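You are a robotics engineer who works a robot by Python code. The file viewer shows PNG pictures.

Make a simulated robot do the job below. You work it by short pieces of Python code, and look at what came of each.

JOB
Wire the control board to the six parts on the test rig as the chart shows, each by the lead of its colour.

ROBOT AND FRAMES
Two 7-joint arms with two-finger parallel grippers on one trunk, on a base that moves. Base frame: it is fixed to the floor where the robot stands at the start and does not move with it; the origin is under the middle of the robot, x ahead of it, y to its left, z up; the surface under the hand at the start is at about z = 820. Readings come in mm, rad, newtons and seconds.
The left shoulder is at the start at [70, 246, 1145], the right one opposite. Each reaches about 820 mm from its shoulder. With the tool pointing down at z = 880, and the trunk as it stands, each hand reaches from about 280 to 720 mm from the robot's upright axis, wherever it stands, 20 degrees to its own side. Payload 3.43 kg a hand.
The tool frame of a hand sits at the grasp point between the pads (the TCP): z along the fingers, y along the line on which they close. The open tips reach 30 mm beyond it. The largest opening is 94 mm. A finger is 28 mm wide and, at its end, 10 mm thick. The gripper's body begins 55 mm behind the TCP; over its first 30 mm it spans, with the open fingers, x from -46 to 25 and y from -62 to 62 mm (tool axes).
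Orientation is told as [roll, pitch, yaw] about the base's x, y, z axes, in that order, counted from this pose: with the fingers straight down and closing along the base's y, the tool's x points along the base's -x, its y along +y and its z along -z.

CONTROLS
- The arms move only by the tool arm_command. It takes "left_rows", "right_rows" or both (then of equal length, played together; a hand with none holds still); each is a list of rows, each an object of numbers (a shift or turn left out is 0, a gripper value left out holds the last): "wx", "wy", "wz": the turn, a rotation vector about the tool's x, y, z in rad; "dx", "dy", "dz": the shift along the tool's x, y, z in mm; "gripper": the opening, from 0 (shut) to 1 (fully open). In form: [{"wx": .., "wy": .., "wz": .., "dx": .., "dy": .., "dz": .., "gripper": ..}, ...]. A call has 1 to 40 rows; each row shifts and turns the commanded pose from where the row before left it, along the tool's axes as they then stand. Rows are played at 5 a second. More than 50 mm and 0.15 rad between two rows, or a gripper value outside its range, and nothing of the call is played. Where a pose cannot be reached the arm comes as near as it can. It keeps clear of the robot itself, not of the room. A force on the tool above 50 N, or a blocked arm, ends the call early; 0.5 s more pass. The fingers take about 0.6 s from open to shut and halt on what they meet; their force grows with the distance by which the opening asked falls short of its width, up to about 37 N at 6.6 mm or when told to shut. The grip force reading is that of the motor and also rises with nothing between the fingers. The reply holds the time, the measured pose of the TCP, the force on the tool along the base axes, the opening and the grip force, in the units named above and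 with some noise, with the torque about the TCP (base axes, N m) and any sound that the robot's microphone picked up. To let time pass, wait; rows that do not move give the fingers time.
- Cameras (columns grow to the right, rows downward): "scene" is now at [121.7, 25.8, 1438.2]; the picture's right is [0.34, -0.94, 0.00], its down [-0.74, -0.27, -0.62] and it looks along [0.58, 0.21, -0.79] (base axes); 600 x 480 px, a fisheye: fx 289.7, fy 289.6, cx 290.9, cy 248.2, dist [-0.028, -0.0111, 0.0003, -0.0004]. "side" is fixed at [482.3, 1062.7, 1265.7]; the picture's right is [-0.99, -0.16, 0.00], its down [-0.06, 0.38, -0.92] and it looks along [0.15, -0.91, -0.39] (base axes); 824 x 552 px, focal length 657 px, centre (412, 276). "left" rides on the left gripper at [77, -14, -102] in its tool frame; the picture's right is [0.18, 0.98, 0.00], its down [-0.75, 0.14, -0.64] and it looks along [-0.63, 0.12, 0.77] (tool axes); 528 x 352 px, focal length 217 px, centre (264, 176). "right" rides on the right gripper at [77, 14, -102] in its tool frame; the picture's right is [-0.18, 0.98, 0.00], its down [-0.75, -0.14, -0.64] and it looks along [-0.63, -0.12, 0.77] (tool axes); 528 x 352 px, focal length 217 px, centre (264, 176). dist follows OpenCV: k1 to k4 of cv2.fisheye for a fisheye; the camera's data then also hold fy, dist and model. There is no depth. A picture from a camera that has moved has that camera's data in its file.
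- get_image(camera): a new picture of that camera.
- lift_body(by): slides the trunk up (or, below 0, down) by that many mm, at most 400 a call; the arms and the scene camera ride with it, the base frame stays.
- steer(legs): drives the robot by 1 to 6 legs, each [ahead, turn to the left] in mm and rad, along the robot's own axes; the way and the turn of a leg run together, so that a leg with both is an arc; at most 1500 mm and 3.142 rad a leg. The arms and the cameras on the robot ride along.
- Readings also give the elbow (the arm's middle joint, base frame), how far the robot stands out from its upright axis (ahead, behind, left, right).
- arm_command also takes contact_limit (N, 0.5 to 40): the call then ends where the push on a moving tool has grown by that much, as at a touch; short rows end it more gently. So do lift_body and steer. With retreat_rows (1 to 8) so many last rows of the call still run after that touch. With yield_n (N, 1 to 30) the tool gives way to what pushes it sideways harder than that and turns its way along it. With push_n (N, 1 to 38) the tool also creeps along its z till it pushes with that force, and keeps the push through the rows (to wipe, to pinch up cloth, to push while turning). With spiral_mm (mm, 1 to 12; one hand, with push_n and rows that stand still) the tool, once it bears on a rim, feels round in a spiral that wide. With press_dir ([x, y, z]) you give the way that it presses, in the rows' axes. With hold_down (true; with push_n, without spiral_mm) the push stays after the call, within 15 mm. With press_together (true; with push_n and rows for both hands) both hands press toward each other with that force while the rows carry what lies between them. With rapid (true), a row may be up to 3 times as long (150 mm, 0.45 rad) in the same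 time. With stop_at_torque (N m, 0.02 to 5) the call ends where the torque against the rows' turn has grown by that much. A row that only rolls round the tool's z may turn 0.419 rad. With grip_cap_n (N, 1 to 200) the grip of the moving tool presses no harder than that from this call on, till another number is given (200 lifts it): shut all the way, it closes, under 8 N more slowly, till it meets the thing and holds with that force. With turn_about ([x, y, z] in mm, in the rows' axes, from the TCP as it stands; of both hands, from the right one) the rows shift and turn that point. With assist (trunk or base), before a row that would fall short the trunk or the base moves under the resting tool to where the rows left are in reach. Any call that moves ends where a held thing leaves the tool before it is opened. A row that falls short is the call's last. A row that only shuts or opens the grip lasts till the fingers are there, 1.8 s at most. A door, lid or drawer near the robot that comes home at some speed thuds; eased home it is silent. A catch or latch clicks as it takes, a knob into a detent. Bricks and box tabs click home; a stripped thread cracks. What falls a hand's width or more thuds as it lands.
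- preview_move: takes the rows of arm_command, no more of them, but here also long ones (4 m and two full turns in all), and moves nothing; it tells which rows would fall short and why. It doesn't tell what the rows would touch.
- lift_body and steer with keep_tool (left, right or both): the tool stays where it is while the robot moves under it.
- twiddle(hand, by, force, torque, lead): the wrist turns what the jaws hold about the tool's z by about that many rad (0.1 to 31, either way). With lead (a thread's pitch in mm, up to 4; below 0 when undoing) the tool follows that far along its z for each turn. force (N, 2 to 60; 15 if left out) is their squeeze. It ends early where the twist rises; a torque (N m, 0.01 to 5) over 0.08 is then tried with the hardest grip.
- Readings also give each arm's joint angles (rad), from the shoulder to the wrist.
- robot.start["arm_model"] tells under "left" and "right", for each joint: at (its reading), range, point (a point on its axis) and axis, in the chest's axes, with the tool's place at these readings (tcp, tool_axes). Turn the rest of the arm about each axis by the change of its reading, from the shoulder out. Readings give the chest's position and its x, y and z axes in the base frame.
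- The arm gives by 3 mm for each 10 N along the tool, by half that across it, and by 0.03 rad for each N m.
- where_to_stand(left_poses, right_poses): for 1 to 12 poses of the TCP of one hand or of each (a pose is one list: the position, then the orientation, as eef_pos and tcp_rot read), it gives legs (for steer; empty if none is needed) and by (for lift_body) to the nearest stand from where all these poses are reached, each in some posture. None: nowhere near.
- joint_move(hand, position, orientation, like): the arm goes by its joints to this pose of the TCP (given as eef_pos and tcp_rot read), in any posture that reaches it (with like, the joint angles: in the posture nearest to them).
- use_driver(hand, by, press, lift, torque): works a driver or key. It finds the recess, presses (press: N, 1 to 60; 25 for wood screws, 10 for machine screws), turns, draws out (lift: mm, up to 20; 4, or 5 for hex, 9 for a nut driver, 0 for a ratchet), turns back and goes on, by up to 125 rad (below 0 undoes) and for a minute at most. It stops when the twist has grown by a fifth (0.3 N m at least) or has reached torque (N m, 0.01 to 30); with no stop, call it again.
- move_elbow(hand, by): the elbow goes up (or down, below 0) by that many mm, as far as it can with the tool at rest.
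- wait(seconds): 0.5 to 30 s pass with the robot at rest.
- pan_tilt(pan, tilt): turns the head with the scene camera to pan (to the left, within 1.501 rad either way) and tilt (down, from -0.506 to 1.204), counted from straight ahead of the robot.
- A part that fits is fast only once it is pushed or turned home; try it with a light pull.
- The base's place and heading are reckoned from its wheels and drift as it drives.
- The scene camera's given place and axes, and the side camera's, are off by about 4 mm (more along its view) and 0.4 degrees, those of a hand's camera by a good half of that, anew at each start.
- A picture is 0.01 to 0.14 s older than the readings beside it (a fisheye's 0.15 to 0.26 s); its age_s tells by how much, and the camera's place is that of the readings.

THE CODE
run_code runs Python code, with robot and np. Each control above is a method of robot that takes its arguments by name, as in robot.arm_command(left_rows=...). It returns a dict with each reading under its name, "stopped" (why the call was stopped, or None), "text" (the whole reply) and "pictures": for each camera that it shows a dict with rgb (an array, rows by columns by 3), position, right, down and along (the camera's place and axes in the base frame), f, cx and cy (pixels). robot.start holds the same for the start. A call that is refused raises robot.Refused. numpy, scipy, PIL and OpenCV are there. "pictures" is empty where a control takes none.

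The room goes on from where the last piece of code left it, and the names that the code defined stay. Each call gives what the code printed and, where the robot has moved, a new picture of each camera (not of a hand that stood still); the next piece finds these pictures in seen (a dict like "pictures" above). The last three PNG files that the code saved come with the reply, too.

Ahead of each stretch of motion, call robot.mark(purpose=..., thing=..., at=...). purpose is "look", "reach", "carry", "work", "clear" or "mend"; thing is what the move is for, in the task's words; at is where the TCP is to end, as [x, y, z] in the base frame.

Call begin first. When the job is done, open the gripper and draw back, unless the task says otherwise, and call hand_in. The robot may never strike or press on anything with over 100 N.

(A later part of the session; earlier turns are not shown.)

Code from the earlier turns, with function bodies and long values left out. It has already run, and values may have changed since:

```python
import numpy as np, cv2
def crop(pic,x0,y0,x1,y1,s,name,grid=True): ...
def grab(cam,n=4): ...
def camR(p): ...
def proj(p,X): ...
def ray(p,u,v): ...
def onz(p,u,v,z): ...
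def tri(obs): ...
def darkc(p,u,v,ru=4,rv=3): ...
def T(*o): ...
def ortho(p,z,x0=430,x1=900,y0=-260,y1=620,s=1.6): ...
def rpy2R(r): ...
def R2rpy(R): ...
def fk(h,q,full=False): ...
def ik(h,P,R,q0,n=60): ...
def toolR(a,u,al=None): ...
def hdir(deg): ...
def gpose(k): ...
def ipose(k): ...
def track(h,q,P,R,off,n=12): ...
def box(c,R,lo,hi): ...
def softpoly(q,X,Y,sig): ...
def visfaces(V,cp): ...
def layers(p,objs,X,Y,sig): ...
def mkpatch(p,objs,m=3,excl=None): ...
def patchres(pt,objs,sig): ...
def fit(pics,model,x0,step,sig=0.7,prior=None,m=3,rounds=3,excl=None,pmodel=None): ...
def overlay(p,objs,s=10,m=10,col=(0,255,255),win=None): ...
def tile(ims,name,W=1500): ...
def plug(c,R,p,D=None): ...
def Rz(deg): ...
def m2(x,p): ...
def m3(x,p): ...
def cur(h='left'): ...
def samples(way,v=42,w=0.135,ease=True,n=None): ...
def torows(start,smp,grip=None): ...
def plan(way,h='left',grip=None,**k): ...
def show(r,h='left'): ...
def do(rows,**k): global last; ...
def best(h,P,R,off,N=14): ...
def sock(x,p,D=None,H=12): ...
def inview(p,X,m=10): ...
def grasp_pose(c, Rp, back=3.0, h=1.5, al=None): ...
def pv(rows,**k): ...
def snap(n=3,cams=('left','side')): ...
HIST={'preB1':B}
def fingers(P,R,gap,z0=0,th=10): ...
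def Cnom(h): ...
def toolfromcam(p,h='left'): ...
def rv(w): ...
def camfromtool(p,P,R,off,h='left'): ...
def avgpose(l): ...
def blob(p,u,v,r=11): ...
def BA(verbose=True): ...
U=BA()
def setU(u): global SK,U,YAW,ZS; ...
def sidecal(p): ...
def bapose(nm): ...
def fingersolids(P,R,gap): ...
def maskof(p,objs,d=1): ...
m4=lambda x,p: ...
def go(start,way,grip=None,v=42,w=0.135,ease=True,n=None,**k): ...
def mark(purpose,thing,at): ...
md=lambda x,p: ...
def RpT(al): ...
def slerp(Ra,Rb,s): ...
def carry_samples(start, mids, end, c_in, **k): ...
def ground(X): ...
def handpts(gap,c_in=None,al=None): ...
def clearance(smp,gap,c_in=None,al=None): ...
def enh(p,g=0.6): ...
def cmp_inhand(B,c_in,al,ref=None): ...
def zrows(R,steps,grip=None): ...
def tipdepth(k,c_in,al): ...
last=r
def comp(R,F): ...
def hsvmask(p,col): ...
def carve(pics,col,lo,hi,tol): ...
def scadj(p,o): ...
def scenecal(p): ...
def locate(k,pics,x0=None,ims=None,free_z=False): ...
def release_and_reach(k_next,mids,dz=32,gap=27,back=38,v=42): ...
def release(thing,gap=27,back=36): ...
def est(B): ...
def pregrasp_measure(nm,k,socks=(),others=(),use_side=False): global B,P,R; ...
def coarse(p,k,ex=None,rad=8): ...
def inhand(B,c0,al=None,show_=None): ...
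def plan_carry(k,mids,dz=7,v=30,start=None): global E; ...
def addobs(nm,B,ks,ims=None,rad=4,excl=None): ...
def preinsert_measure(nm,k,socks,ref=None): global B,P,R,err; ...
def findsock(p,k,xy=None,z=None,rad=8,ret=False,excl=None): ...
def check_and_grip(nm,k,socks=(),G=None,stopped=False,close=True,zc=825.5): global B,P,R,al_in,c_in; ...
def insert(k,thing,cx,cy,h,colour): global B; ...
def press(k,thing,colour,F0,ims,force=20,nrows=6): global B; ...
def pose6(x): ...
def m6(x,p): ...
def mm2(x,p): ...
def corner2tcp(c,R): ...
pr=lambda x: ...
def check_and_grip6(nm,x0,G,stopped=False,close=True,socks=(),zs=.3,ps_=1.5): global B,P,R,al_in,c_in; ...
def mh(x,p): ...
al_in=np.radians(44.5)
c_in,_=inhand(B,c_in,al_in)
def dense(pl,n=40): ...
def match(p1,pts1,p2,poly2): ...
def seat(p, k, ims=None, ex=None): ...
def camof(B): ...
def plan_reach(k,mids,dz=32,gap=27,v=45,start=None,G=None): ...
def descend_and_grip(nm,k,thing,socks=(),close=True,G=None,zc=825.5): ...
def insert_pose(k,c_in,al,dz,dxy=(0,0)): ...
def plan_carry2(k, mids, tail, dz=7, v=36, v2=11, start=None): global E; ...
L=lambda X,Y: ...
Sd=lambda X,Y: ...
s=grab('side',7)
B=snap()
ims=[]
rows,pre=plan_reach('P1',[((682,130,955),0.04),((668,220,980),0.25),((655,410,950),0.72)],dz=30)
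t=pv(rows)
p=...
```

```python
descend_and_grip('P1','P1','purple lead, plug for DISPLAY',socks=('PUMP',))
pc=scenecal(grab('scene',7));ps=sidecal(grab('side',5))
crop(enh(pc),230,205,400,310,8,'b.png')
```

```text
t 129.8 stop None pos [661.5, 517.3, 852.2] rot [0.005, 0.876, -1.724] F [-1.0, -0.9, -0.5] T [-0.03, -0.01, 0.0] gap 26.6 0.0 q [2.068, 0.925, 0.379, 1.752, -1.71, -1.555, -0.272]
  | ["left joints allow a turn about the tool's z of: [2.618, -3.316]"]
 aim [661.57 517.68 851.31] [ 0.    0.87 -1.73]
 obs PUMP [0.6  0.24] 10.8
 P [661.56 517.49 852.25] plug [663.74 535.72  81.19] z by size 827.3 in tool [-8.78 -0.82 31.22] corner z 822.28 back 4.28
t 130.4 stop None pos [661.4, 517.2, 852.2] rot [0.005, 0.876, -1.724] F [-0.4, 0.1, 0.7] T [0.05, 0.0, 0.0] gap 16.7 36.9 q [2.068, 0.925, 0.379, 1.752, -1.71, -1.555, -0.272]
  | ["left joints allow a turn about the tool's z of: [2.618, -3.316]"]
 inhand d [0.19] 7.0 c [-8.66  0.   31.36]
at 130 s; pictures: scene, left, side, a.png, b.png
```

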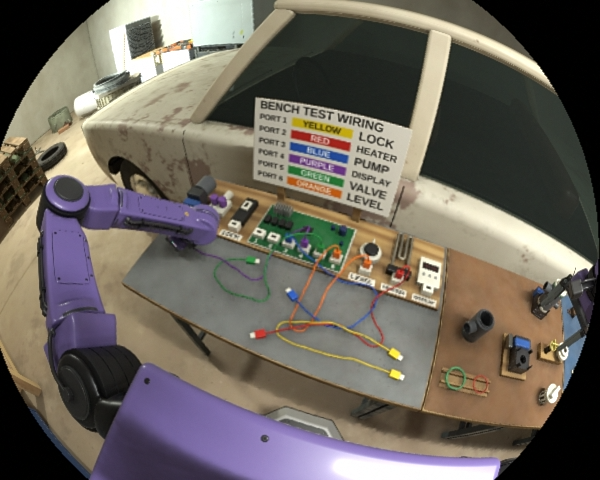

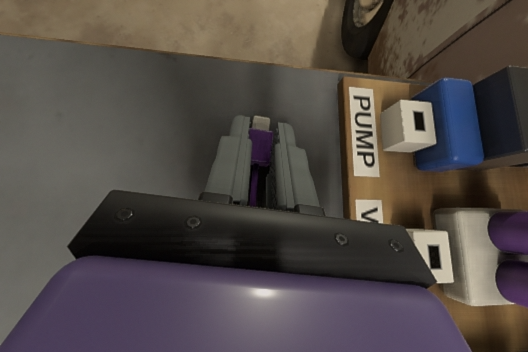

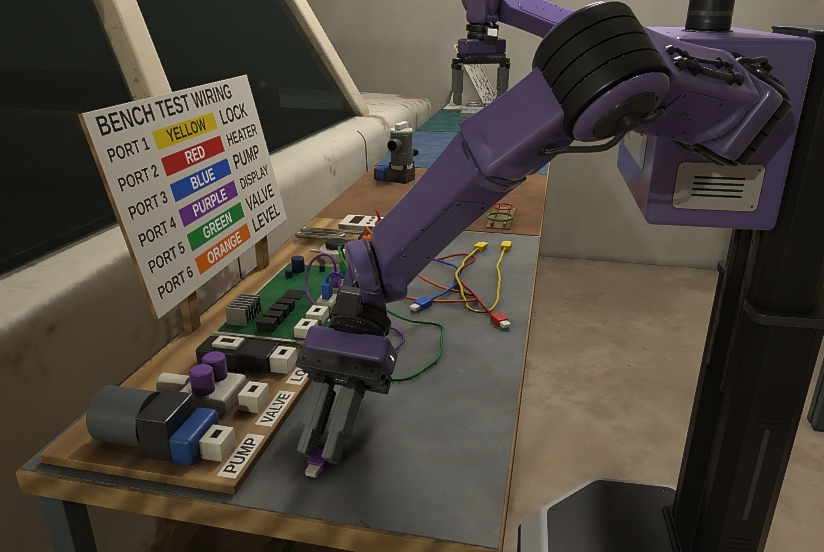

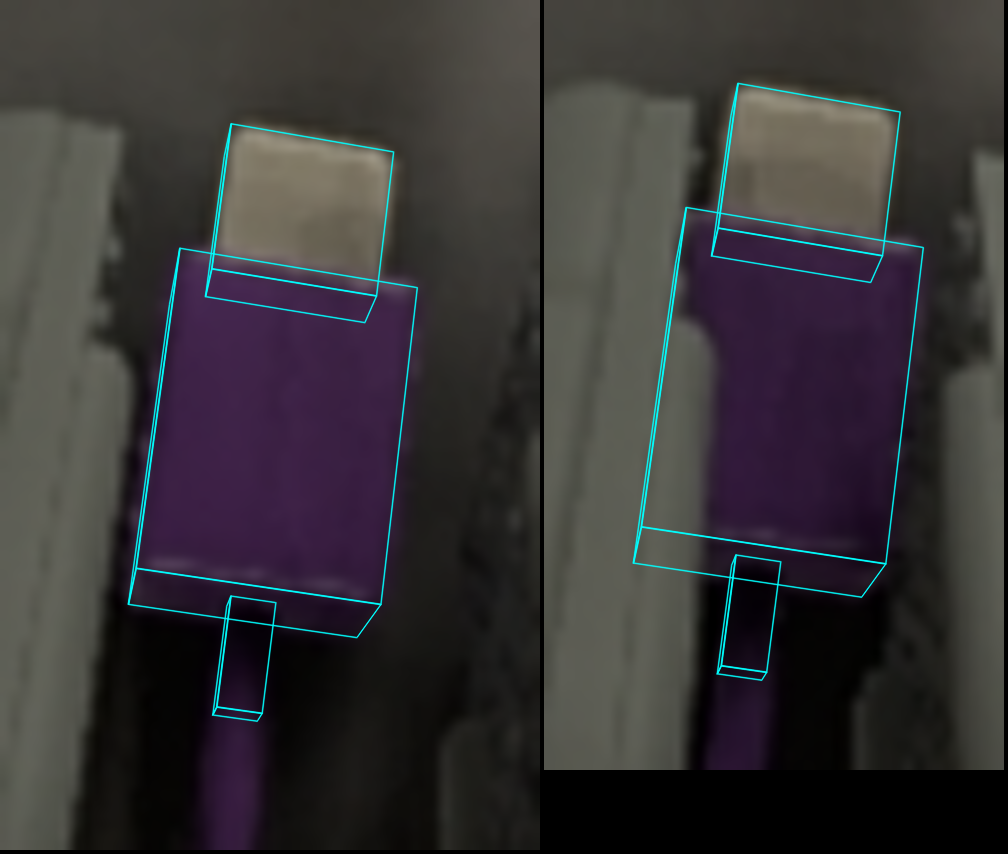

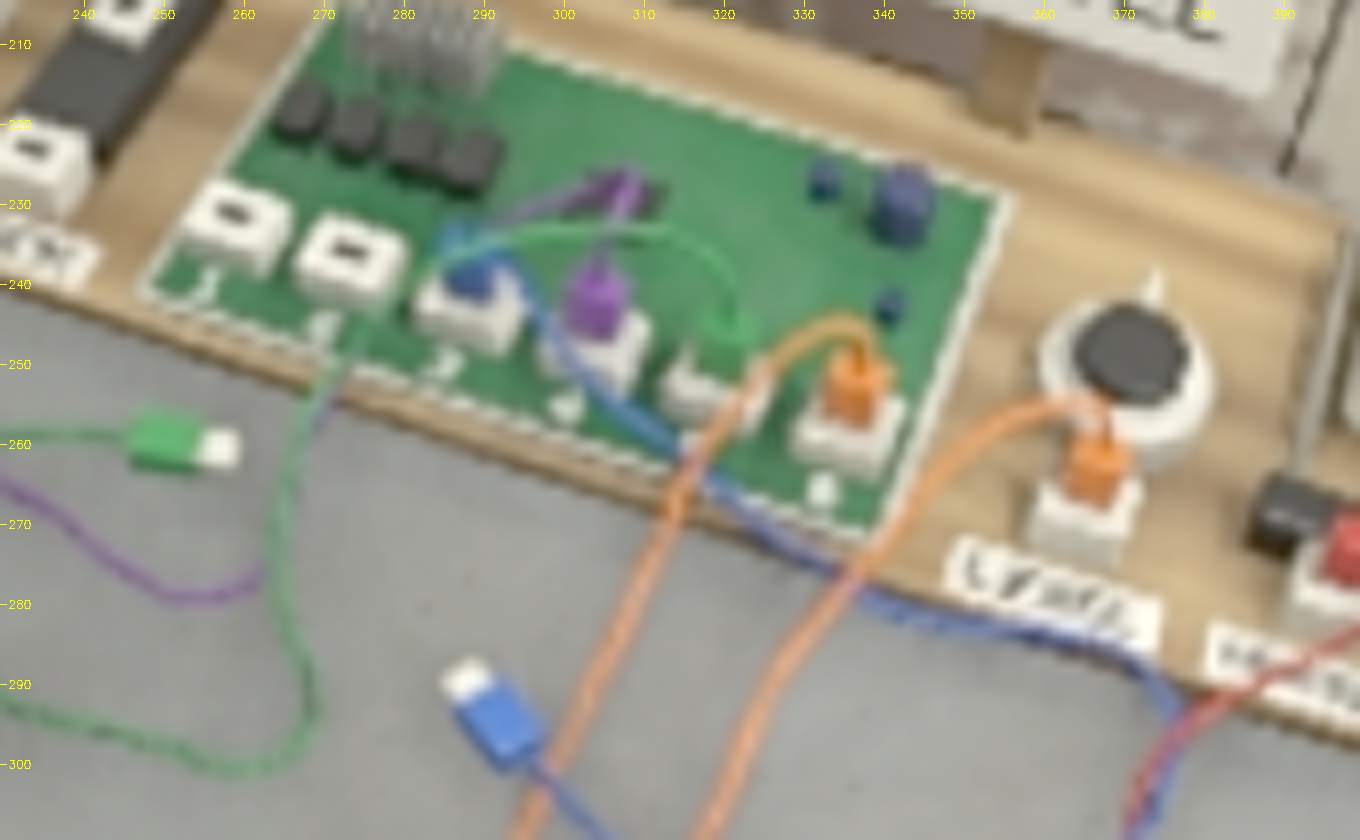

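```python
P,R=cur();E=insert_pose('DISPLAY',c_in,al_in,8);c=P+R@c_in
Rt=slerp(R,E[1],0.3);T=(np.array([692,215,1305.])-Rt@c_in,Rt)
smp=carry_samples((P,R),[(c+[0,-2,16],0.0),((660,492,885),0.03),((652,395,1000),0.15),((668,318,1140),0.35),((695,275,1260),0.65)],T,c_in,v=44)
clearance(smp,17,c_in,al_in);rows=torows((P,R),smp);print(len(rows),pv(rows))
smp2=carry_samples(T,[((675,20,1300),0.45),((665,-130,1180),0.85),((668,-185,1030),1.0),((705,-185,925),1.0)],E,c_in,v=44)
clearance(smp2,17,c_in,al_in);rows2=torows(T,smp2);print(len(rows2),pv(rows+rows2))
```

```text
fing [12, 38, 66, 96, 128, 160, 195, 231, 267, 304, 343, 381, 419, 450, 468, 474]
  body [42, 68, 96, 127, 159, 192, 227, 264, 298, 337, 378, 410, 426, 472, 490, 499]
  cam [148, 174, 202, 233, 265, 297, 332, 368, 404, 442, 480, 518, 555, 584, 599, 604]
  plug [10, 35, 63, 94, 125, 157, 192, 227, 263, 300, 338, 376, 413, 443, 459, 464]
16 every row is in reach
  fing [474, 474, 473, 473, 472, 468, 455, 432, 402, 369, 332, 294, 253, 211, 168, 127, 77, 41, 22]
  body [508, 518, 529, 533, 537, 532, 519, 495, 465, 430, 393, 354, 314, 271, 228, 187, 148, 119, 107]
  cam [603, 599, 592, 585, 577, 564, 542, 508, 469, 426, 382, 338, 293, 248, 204, 163, 124, 95, 83]
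  plug [464, 462, 460, 457, 454, 452, 440, 418, 389, 357, 321, 283, 243, 201, 158, 110, 62, 19, 7]
19 left hand would fall short: row 29 (row 29: the arm would meet the robot's body; short by 33.0 mm and 0.052 rad; another posture of the arm reaches the last pose; with assist the robot looks for a place from which the rows are in reach)
at 130 s; pictures: scene, side
```

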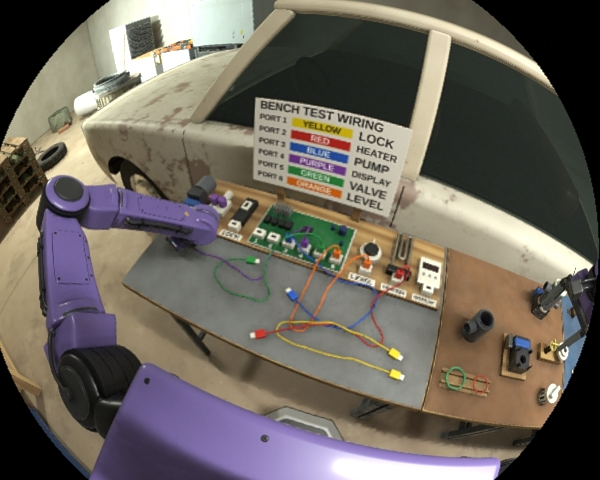

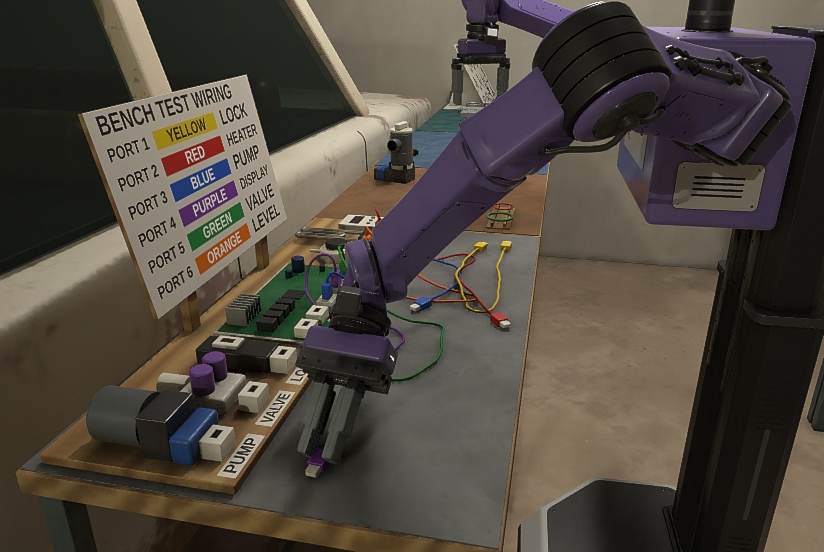

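```python
for xm,sh in [(680,(.45,.85,1,1)),(690,(.45,.85,1,1)),(700,(.45,.85,1,1)),(690,(.4,.7,.9,1))]:
    smp2=carry_samples(T,[((xm,20,1300),sh[0]),((xm,-125,1180),sh[1]),((xm,-180,1030),sh[2]),((xm*.5+362,-184,925),sh[3])],E,c_in,v=44)
    rows2=torows(T,smp2);print(xm,sh,len(rows2),pv(rows+rows2))
```

```text
680 (0.45, 0.85, 1, 1) 19 left hand would fall short: row 29 (row 29: the arm would meet the robot's body; short by 33.0 mm and 0.052 rad; another posture of the arm reaches the last pose; with assist the robot looks for a place from which the rows are in reach)
690 (0.45, 0.85, 1, 1) 19 left hand would fall short: row 29 (row 29: the arm would meet the robot's body; short by 42.0 mm and 0.07 rad; another posture of the arm reaches the last pose; with assist the robot looks for a place from which the rows are in reach)
700 (0.45, 0.85, 1, 1) 19 left hand would fall short: row 28 (row 28: the arm would meet the robot's body; short by 7.0 mm and 0.017 rad; another posture of the arm reaches the last pose; with assist the robot looks for a place from which the rows are in reach)
690 (0.4, 0.7, 0.9, 1) 18 left hand would fall short: row 27 (row 27: the arm would meet the robot's body; short by 33.0 mm and 0.07 rad; another posture of the arm reaches the last pose; with assist the robot looks for a place from which the rows are in reach)
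at 130 s; pictures: scene, side
```

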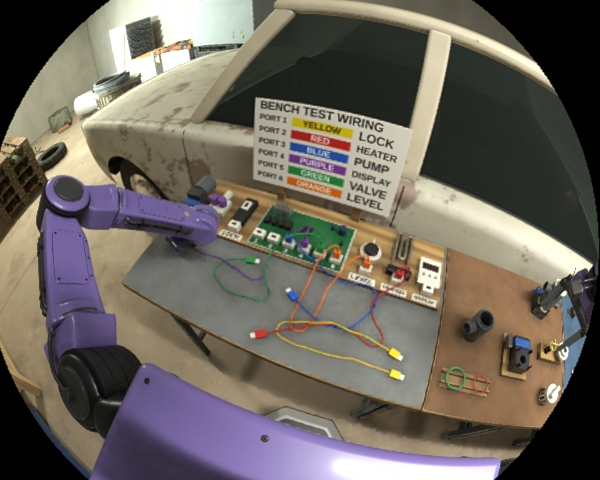

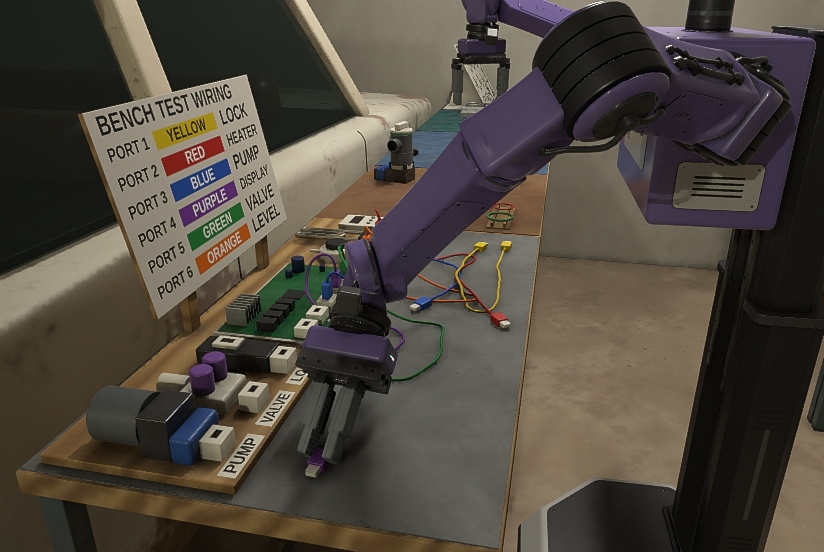

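```python
AM=robot.start['arm_model']['left']
print([k for k in last.keys() if 'chest' in k or 'elbow' in k or 'joint' in k])
print(last['left_elbow'] if 'left_elbow' in last else None)
for nm,mids in [('a',[((680,60,1290),.45),((675,-40,1150),.85),((680,-130,1010),1.),((708,-180,925),1.)]),
                ('b',[((680,90,1285),.45),((670,10,1140),.85),((670,-90,990),1.),((705,-172,925),1.)]),
                ('c',[((680,20,1300),.2),((680,-125,1180),.4),((680,-180,1030),.7),((708,-184,925),1.)])]:
    smp2=carry_samples(T,mids,E,c_in,v=44)
    rows2=torows(T,smp2);r=robot.preview_move(left_rows=rows+rows2);print(nm,len(rows2),r['text'])
print(r.keys())
```

```text
['left_joint angles', 'left_elbow', 'right_joint angles', 'right_elbow', "left joints allow a turn about the tool's z of", 'chest position', 'chest axes']
[420.1, 474.5, 1210.5]
a 19 left hand would fall short: row 31 (row 31: the arm would meet the robot's body; short by 22.0 mm and 0.0 rad; another posture of the arm reaches the last pose; with assist the robot looks for a place from which the rows are in reach)
b 20 every row is in reach
c 20 left hand would fall short: row 22 (row 22: the arm would meet the robot's body; short by 20.0 mm and 0.035 rad; another posture of the arm reaches the last pose; with assist the robot looks for a place from which the rows are in reach)
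dict_keys(['stopped', 'text', 'left hand would fall short', 'pictures'])
at 130 s; pictures: scene, side
```

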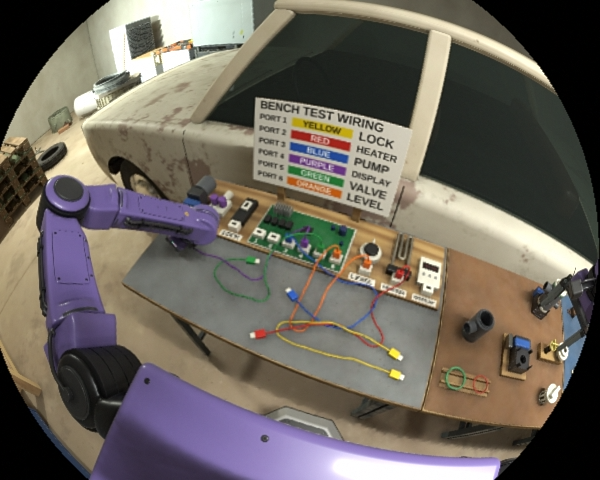

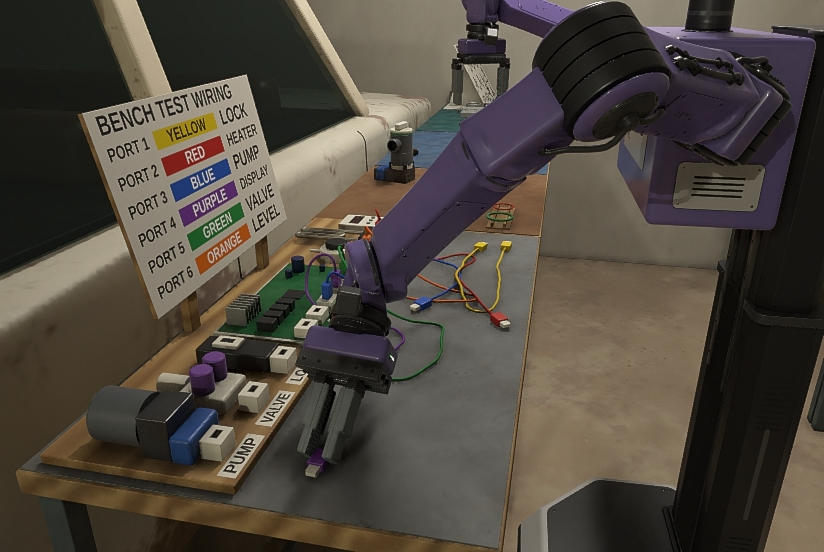

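```python
def feas(rows):
    t=robot.preview_move(left_rows=rows)['text'];return 'every row' in t,t
def coarse_rows(start,smp,k=2):
    s=smp[k-1::k]
    if (len(smp))%k: s=s+[smp[-1]]
    return torows(start,s)
res={}
for yaw in (0,-30):
    Re=Rz(yaw)@E[1]
    for z in (1200,1100,1000):
        line=[]
        for y in (-60,-100,-140,-180):
            tgt=(np.array([672,y,z])-Re@c_in,Re)
            s2=carry_samples(T,[((680,70,1290),.5)],tgt,c_in,v=48,w=.148)
            ok,t=feas(rows+torows(T,s2));line.append(int(ok))
            if not ok:break
        print(yaw,z,line)
```

```text
0 1200 [1, 1, 1, 0]
0 1100 [1, 1, 1, 0]
0 1000 [1, 1, 0]
-30 1200 [1, 1, 1, 1]
-30 1100 [1, 1, 1, 1]
-30 1000 [1, 1, 1, 0]
at 130 s; pictures: scene, side
```

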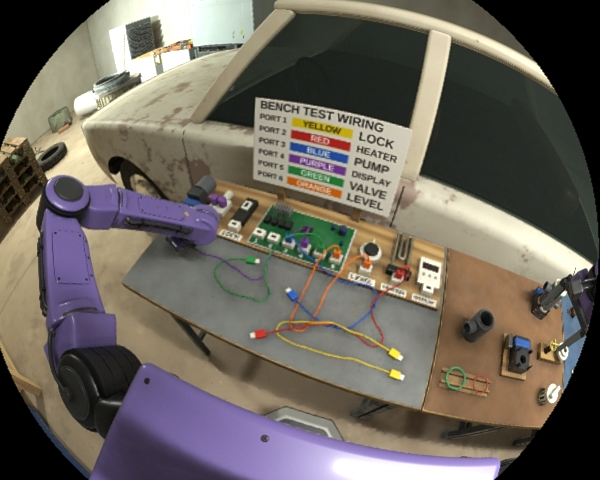

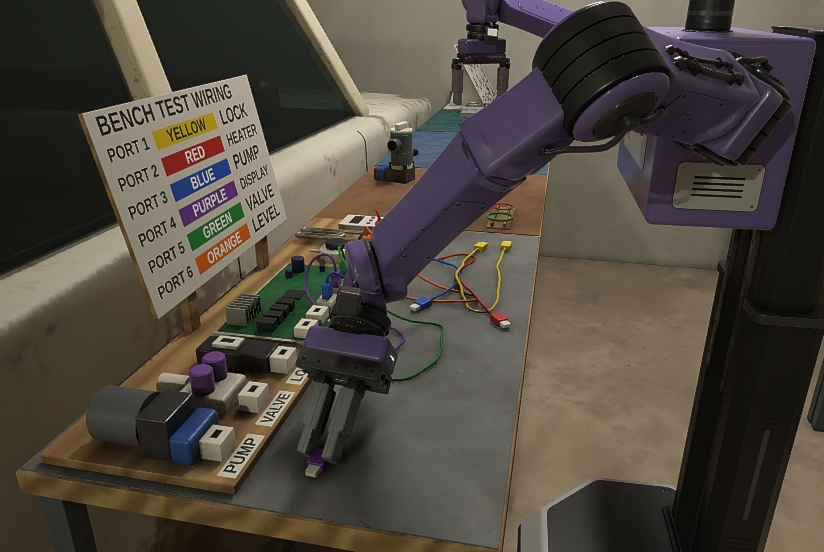

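```python
Ry=lambda a:Rz(a)@E[1]
mids2=[((680,60,1295),slerp(T[1],Ry(-32),.5)),((672,-120,1170),Ry(-32)),((675,-138,1020),Ry(-26)),((708,-170,925),Ry(-8))]
smp2=carry_samples(T,mids2,E,c_in,v=44);rows2=torows(T,smp2)
Es=insert_pose('DISPLAY',c_in,al_in,-11.5);Eb=(Es[0]-Es[1][:,2]*36+[0,0,4],Es[1])
ok,t=feas(rows+rows2+torows(E,[Es,Eb]));print(len(rows),len(rows2),t)
if ok:
    mark('carry','purple lead, lifted clear of the blue plug on its way to DISPLAY',T[0]);r=do(rows)
    B=snap(3,('left','side','scene'));crop(enh(B['side']),260,0,480,360,4,'a.png')
```

```text
16 19 left hand would fall short: row 31 (row 31: the arm would meet the robot's body; short by 30.0 mm and 0.052 rad; another posture of the arm reaches the last pose; with assist the robot looks for a place from which the rows are in reach)
at 130 s; pictures: scene, side
```

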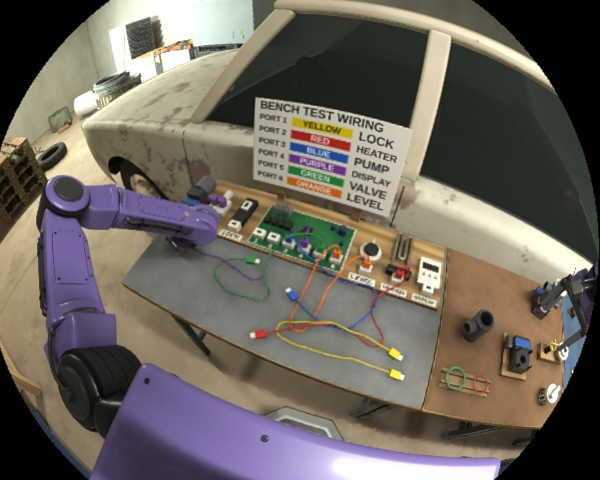

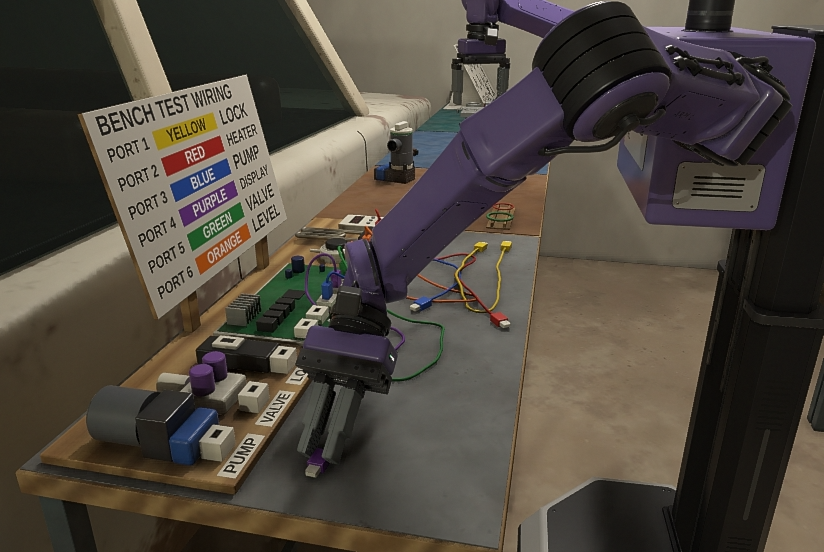

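```python
import time
t0=time.time()
V={}
for nm,m in {
 'd':[((680,60,1295),-32),((672,-100,1170),-32),((672,-105,1020),-26),((700,-150,925),-12)],
 'e':[((680,60,1295),-40),((672,-120,1170),-45),((675,-135,1020),-45),((708,-170,925),-22)],
 'f':[((680,60,1295),-32),((680,-120,1170),-32),((700,-138,1020),-26),((725,-170,925),-10)],
 'g':[((670,60,1295),-32),((650,-100,1170),-32),((650,-115,1020),-26),((695,-160,925),-10)],
 'h':[((680,60,1295),0),((672,-70,1170),0),((672,-90,1020),0),((700,-150,925),0)],
 'b':[((680,90,1285),0),((670,10,1140),0),((670,-90,990),0),((705,-172,925),0)],
 }.items():
    mids2=[(m[0][0],slerp(T[1],Ry(m[0][1]),.5))]+[(a,Ry(b)) for a,b in m[1:]]
    smp2=carry_samples(T,mids2,E,c_in,v=44);rows2=torows(T,smp2);V[nm]=mids2
    ok,t=feas(rows+rows2+torows(E,[Es,Eb]));print(nm,len(rows2),t[:130])
print(time.time()-t0)
```

```text
d 19 left hand would fall short: row 31 (row 31: the arm would meet the robot's body; short by 33.0 mm and 0.052 rad; another posture o
e 21 left hand would fall short: row 32 (row 32: the arm would meet the robot's body; short by 31.0 mm and 0.14 rad; another posture of
f 19 left hand would fall short: row 31 (row 31: the arm would meet the robot's body; short by 21.0 mm and 0.035 rad; another posture o
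g 19 left hand would fall short: row 31 (row 31: the arm would meet the robot's body; short by 15.0 mm and 0.035 rad; another posture o
h 21 every row is in reach
b 22 every row is in reach
5.341598749160767
at 130 s; pictures: scene, side
```

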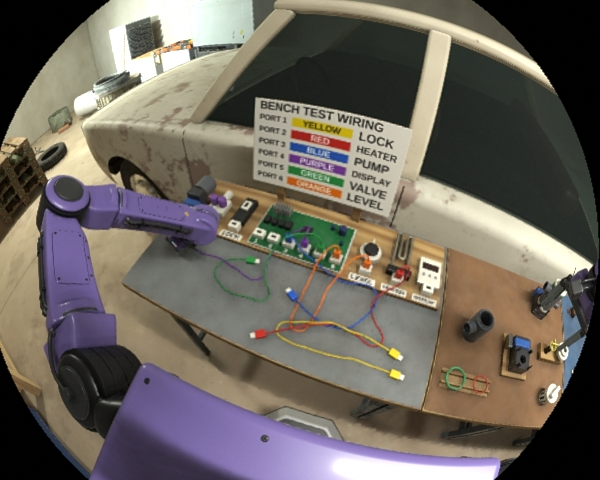

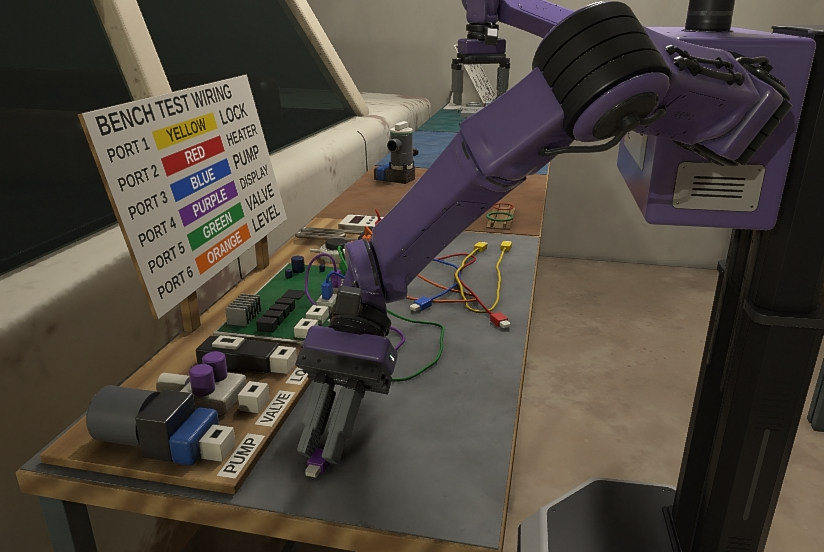

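```python
mark('carry','purple lead, lifted clear of the blue plug on its way to DISPLAY',T[0]);r=do(rows)
print(r['left_elbow'],r['chest position'])
B=snap(3,('left','side','scene'));crop(enh(B['side']),260,0,480,360,4,'a.png')
```

```text
t 134.2 stop None pos [685.2, 209.7, 1335.1] rot [0.324, 0.436, -1.125] F [-0.2, 0.7, -0.1] T [0.01, 0.0, -0.02] gap 16.7 37.2 q [2.77, 0.089, 0.597, 1.1, 0.073, -2.384, 0.047]
  | ["left joints allow a turn about the tool's z of: [3.491, -2.269]"]
[374.2, 256.0, 1404.0] [177.7, 0.8, 1145.8]
at 134 s; pictures: scene, left, side, a.png
```

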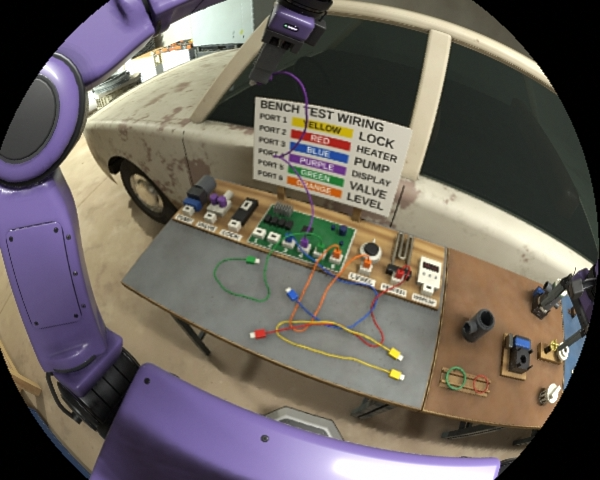

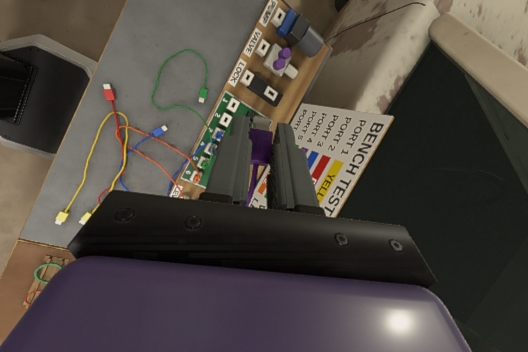

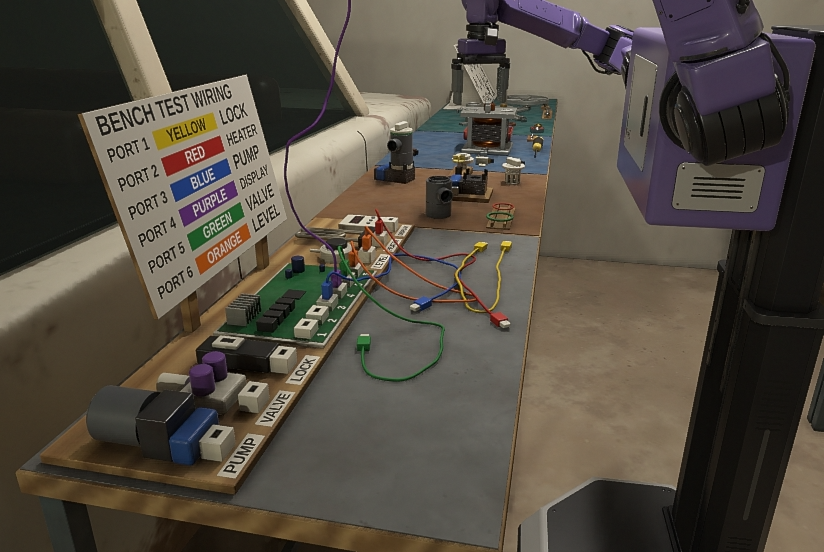

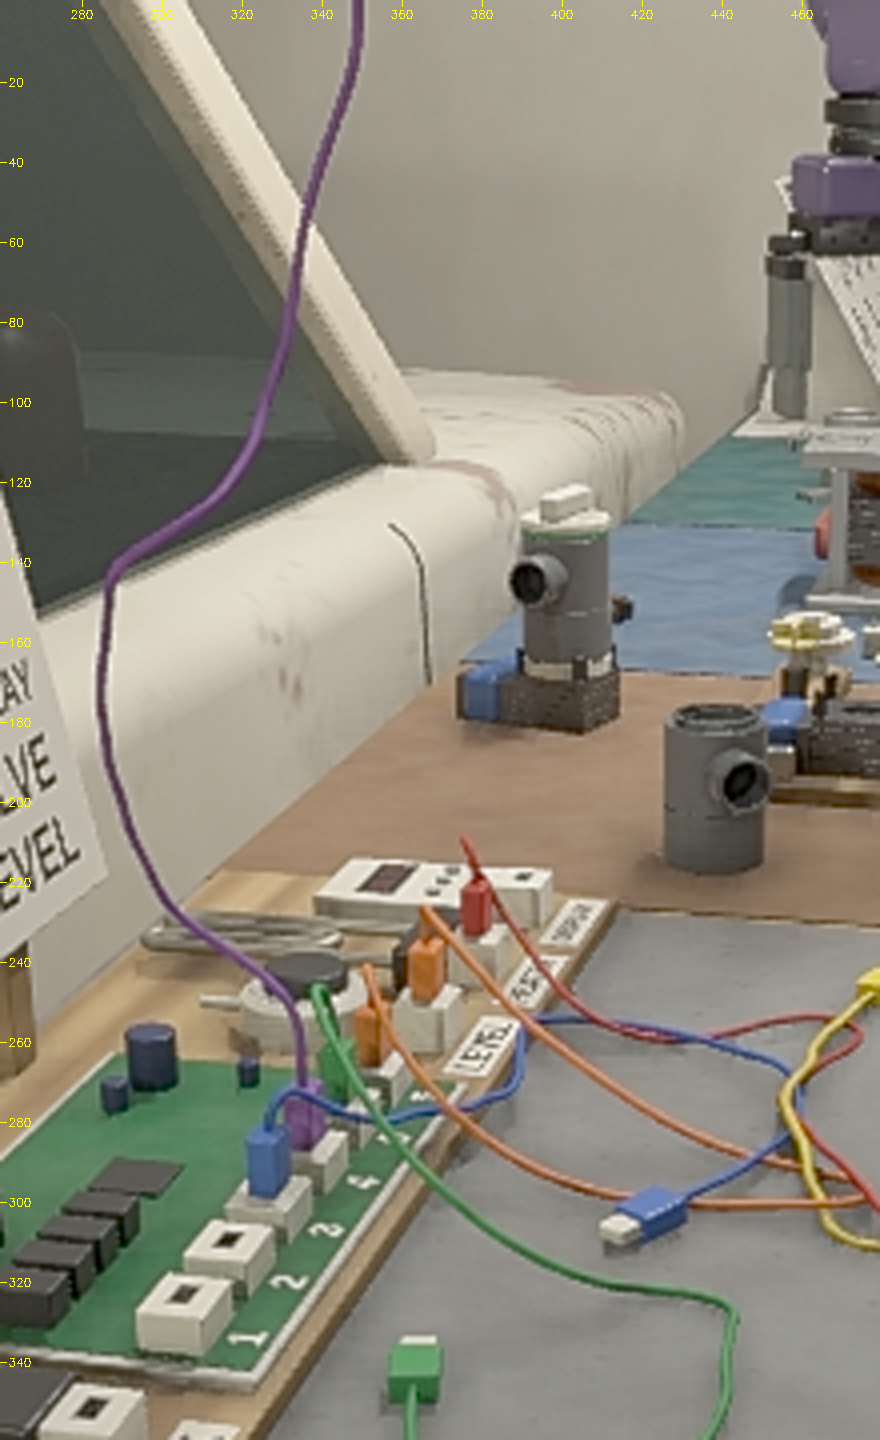

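```python
P,R=cur();S=(P,R)
V={}
for nm,m in {
 'h':[((680,60,1295),0),((672,-70,1170),0),((672,-90,1020),0),((700,-150,925),0)],
 'i':[((665,60,1300),0),((640,-70,1200),0),((635,-90,1030),0),((690,-150,925),0)],
 'j':[((655,60,1300),0),((615,-75,1200),0),((610,-95,1030),0),((680,-150,925),0)],
 'k':[((665,50,1300),0),((640,-100,1200),0),((635,-110,1030),0),((690,-155,925),0)],
 'l':[((645,60,1300),0),((590,-75,1200),0),((585,-95,1030),0),((670,-150,925),0)],
 }.items():
    mids2=[(m[0][0],slerp(R,Ry(m[0][1]),.5))]+[(a,Ry(b)) for a,b in m[1:]]
    smp2=carry_samples(S,mids2,E,c_in,v=44);rows2=torows(S,smp2);V[nm]=(mids2,smp2,rows2)
    ok,t=feas(rows2+torows(E,[Es,Eb]));print(nm,len(rows2),t[:130])
```

```text
h 21 every row is in reach
i 22 every row is in reach
j 22 every row is in reach
k 22 every row is in reach
l 23 every row is in reach
at 134 s; pictures: scene, side
```

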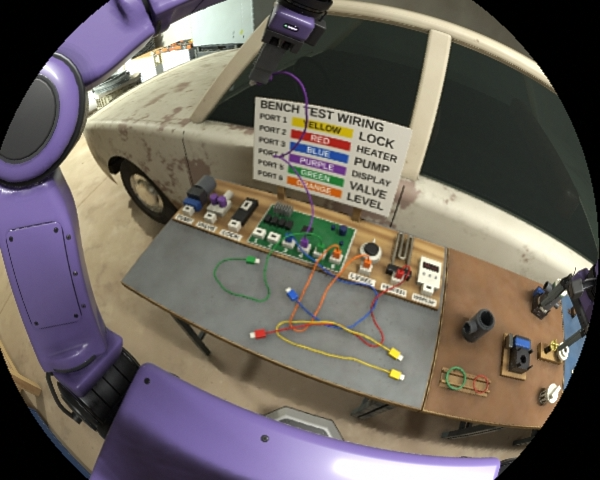

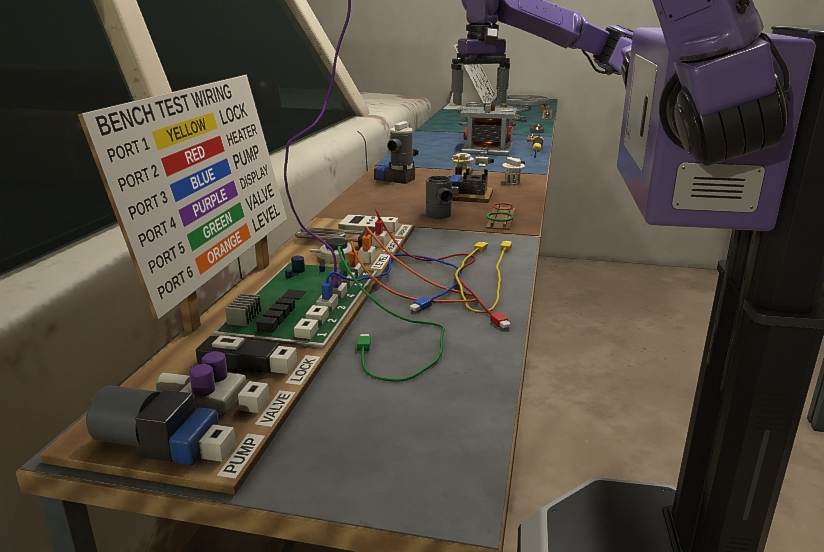

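```python
T2=(np.array([632,-104,1110.])-E[1]@c_in,E[1])
smpA=carry_samples(S,[((662,50,1298),.5),((636,-92,1205),1.)],T2,c_in,v=44);rowsA=torows(S,smpA)
smpB=carry_samples(T2,[((632,-110,1025),1.),((688,-155,925),1.)],E,c_in,v=40);rowsB=torows(T2,smpB)
ok,t=feas(rowsA+rowsB+torows(E,[Es,Eb]));print(len(rowsA),len(rowsB),t)
if ok:
    mark('carry','purple lead to DISPLAY',E[0]);r=do(rowsA)
    B=snap(3,('left','side','scene'));crop(enh(B['side']),260,0,480,360,4,'a.png');crop(enh(B['scene']),270,120,470,380,5,'b.png')
```

```text
16 9 every row is in reach
t 138.2 stop None pos [605.7, -105.2, 1132.0] rot [-0.003, -0.668, -0.052] F [0.6, 0.3, 0.7] T [-0.01, 0.03, -0.03] gap 16.7 36.6 q [2.702, -0.082, 1.114, 1.763, -0.824, -1.178, 1.897]
  | ["left joints allow a turn about the tool's z of: [5.411, -1.396]"]
at 139 s; pictures: scene, left, side, a.png, b.png
```

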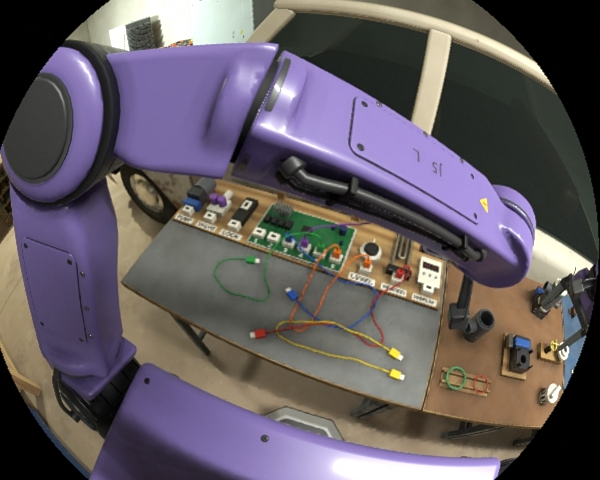

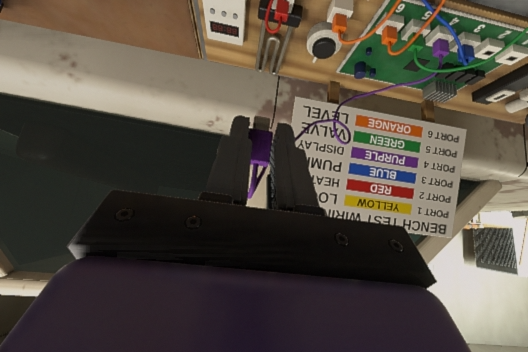

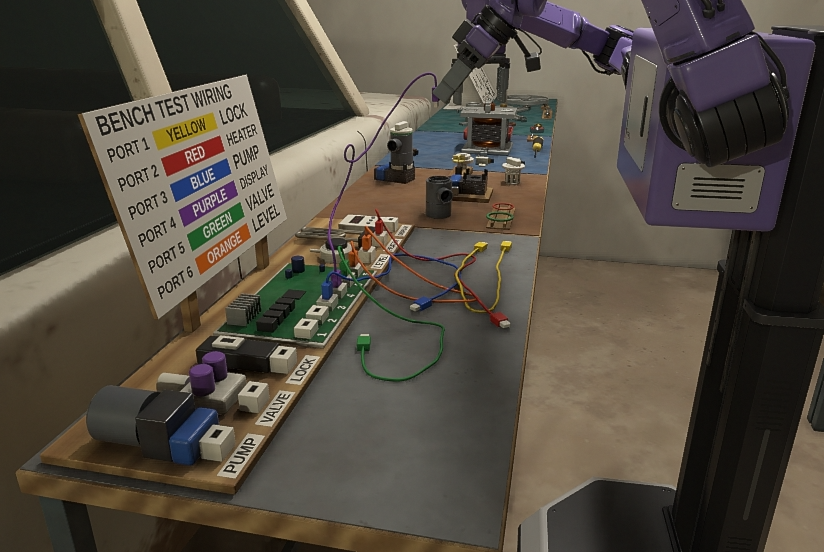

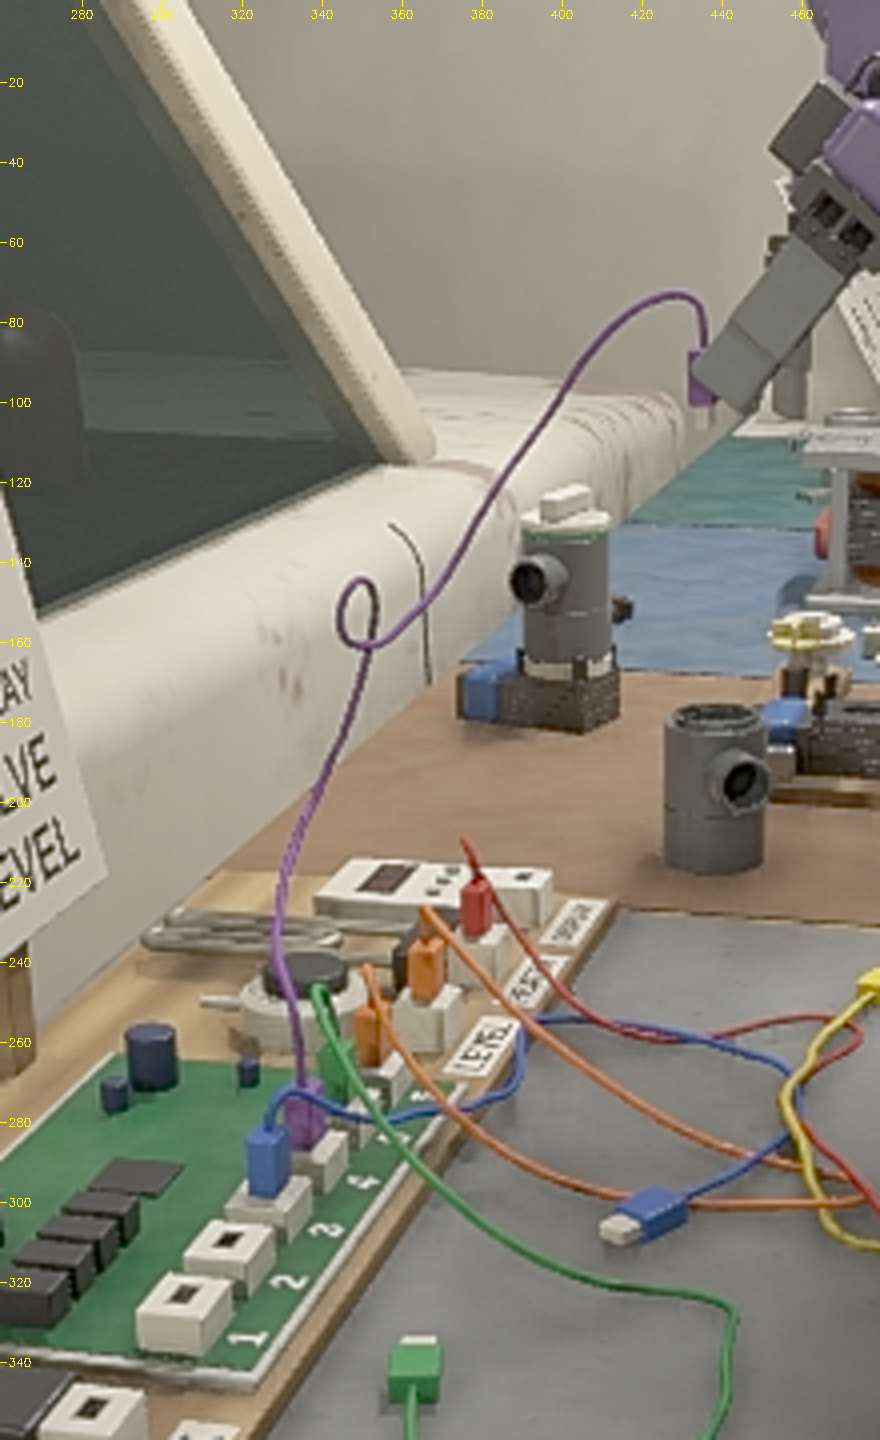

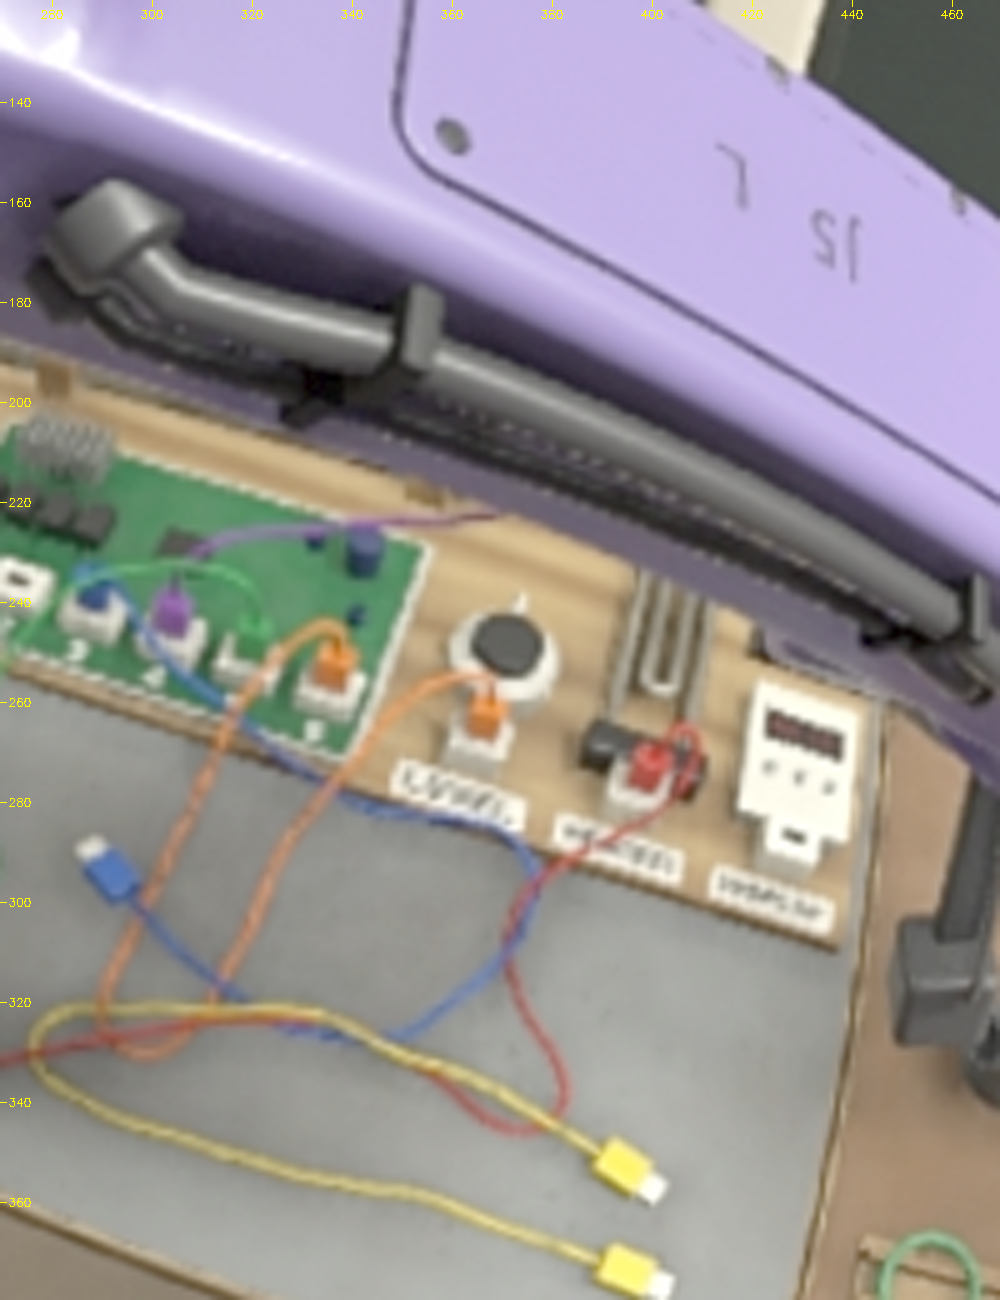

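```python
P,R=cur();S=(P,R)
smpB=carry_samples(S,[((640,-115,1020),1.),((695,-160,925),1.),(E[0]+E[1]@c_in+[-3,2,12],1.)],E,c_in,v=38);rowsB=torows(S,smpB);clearance(smpB,17,c_in,al_in)
ok,t=feas(rowsB+torows(E,[Es,Eb]));print(len(rowsB),t)
if ok:
    r=do(rowsB);preinsert_measure('preD','DISPLAY',('DISPLAY',))
```

```text
fing [264, 238, 204, 172, 143, 117, 94, 59, 36, 22]
  body [323, 297, 264, 232, 203, 177, 154, 134, 118, 107]
  cam [300, 274, 241, 208, 179, 153, 130, 111, 94, 83]
  plug [254, 228, 194, 162, 133, 107, 68, 49, 18, 7]
10 every row is in reach
t 141.4 stop None pos [707.4, -181.0, 903.7] rot [-0.001, -0.667, -0.055] F [-0.2, -0.5, -0.9] T [-0.02, 0.04, 0.02] gap 16.7 37.0 q [1.754, -0.344, 1.084, 1.187, -1.553, -1.297, 2.037]
  | ["left joints allow a turn about the tool's z of: [4.887, -0.873]"]
 obs DISPLAY [0.78 0.14] 13.3
 hp [-0.15 -0.09 -0.28 -0.04  0.16 -0.03] L [-1.52  3.22  0.44] ZS 853.66
 tip-hole [ 0.69 -0.19  6.93] tilt deg [-1.69  0.  ] yaw err -0.10659290152733858
at 141 s; pictures: scene, left, side, a.png
```

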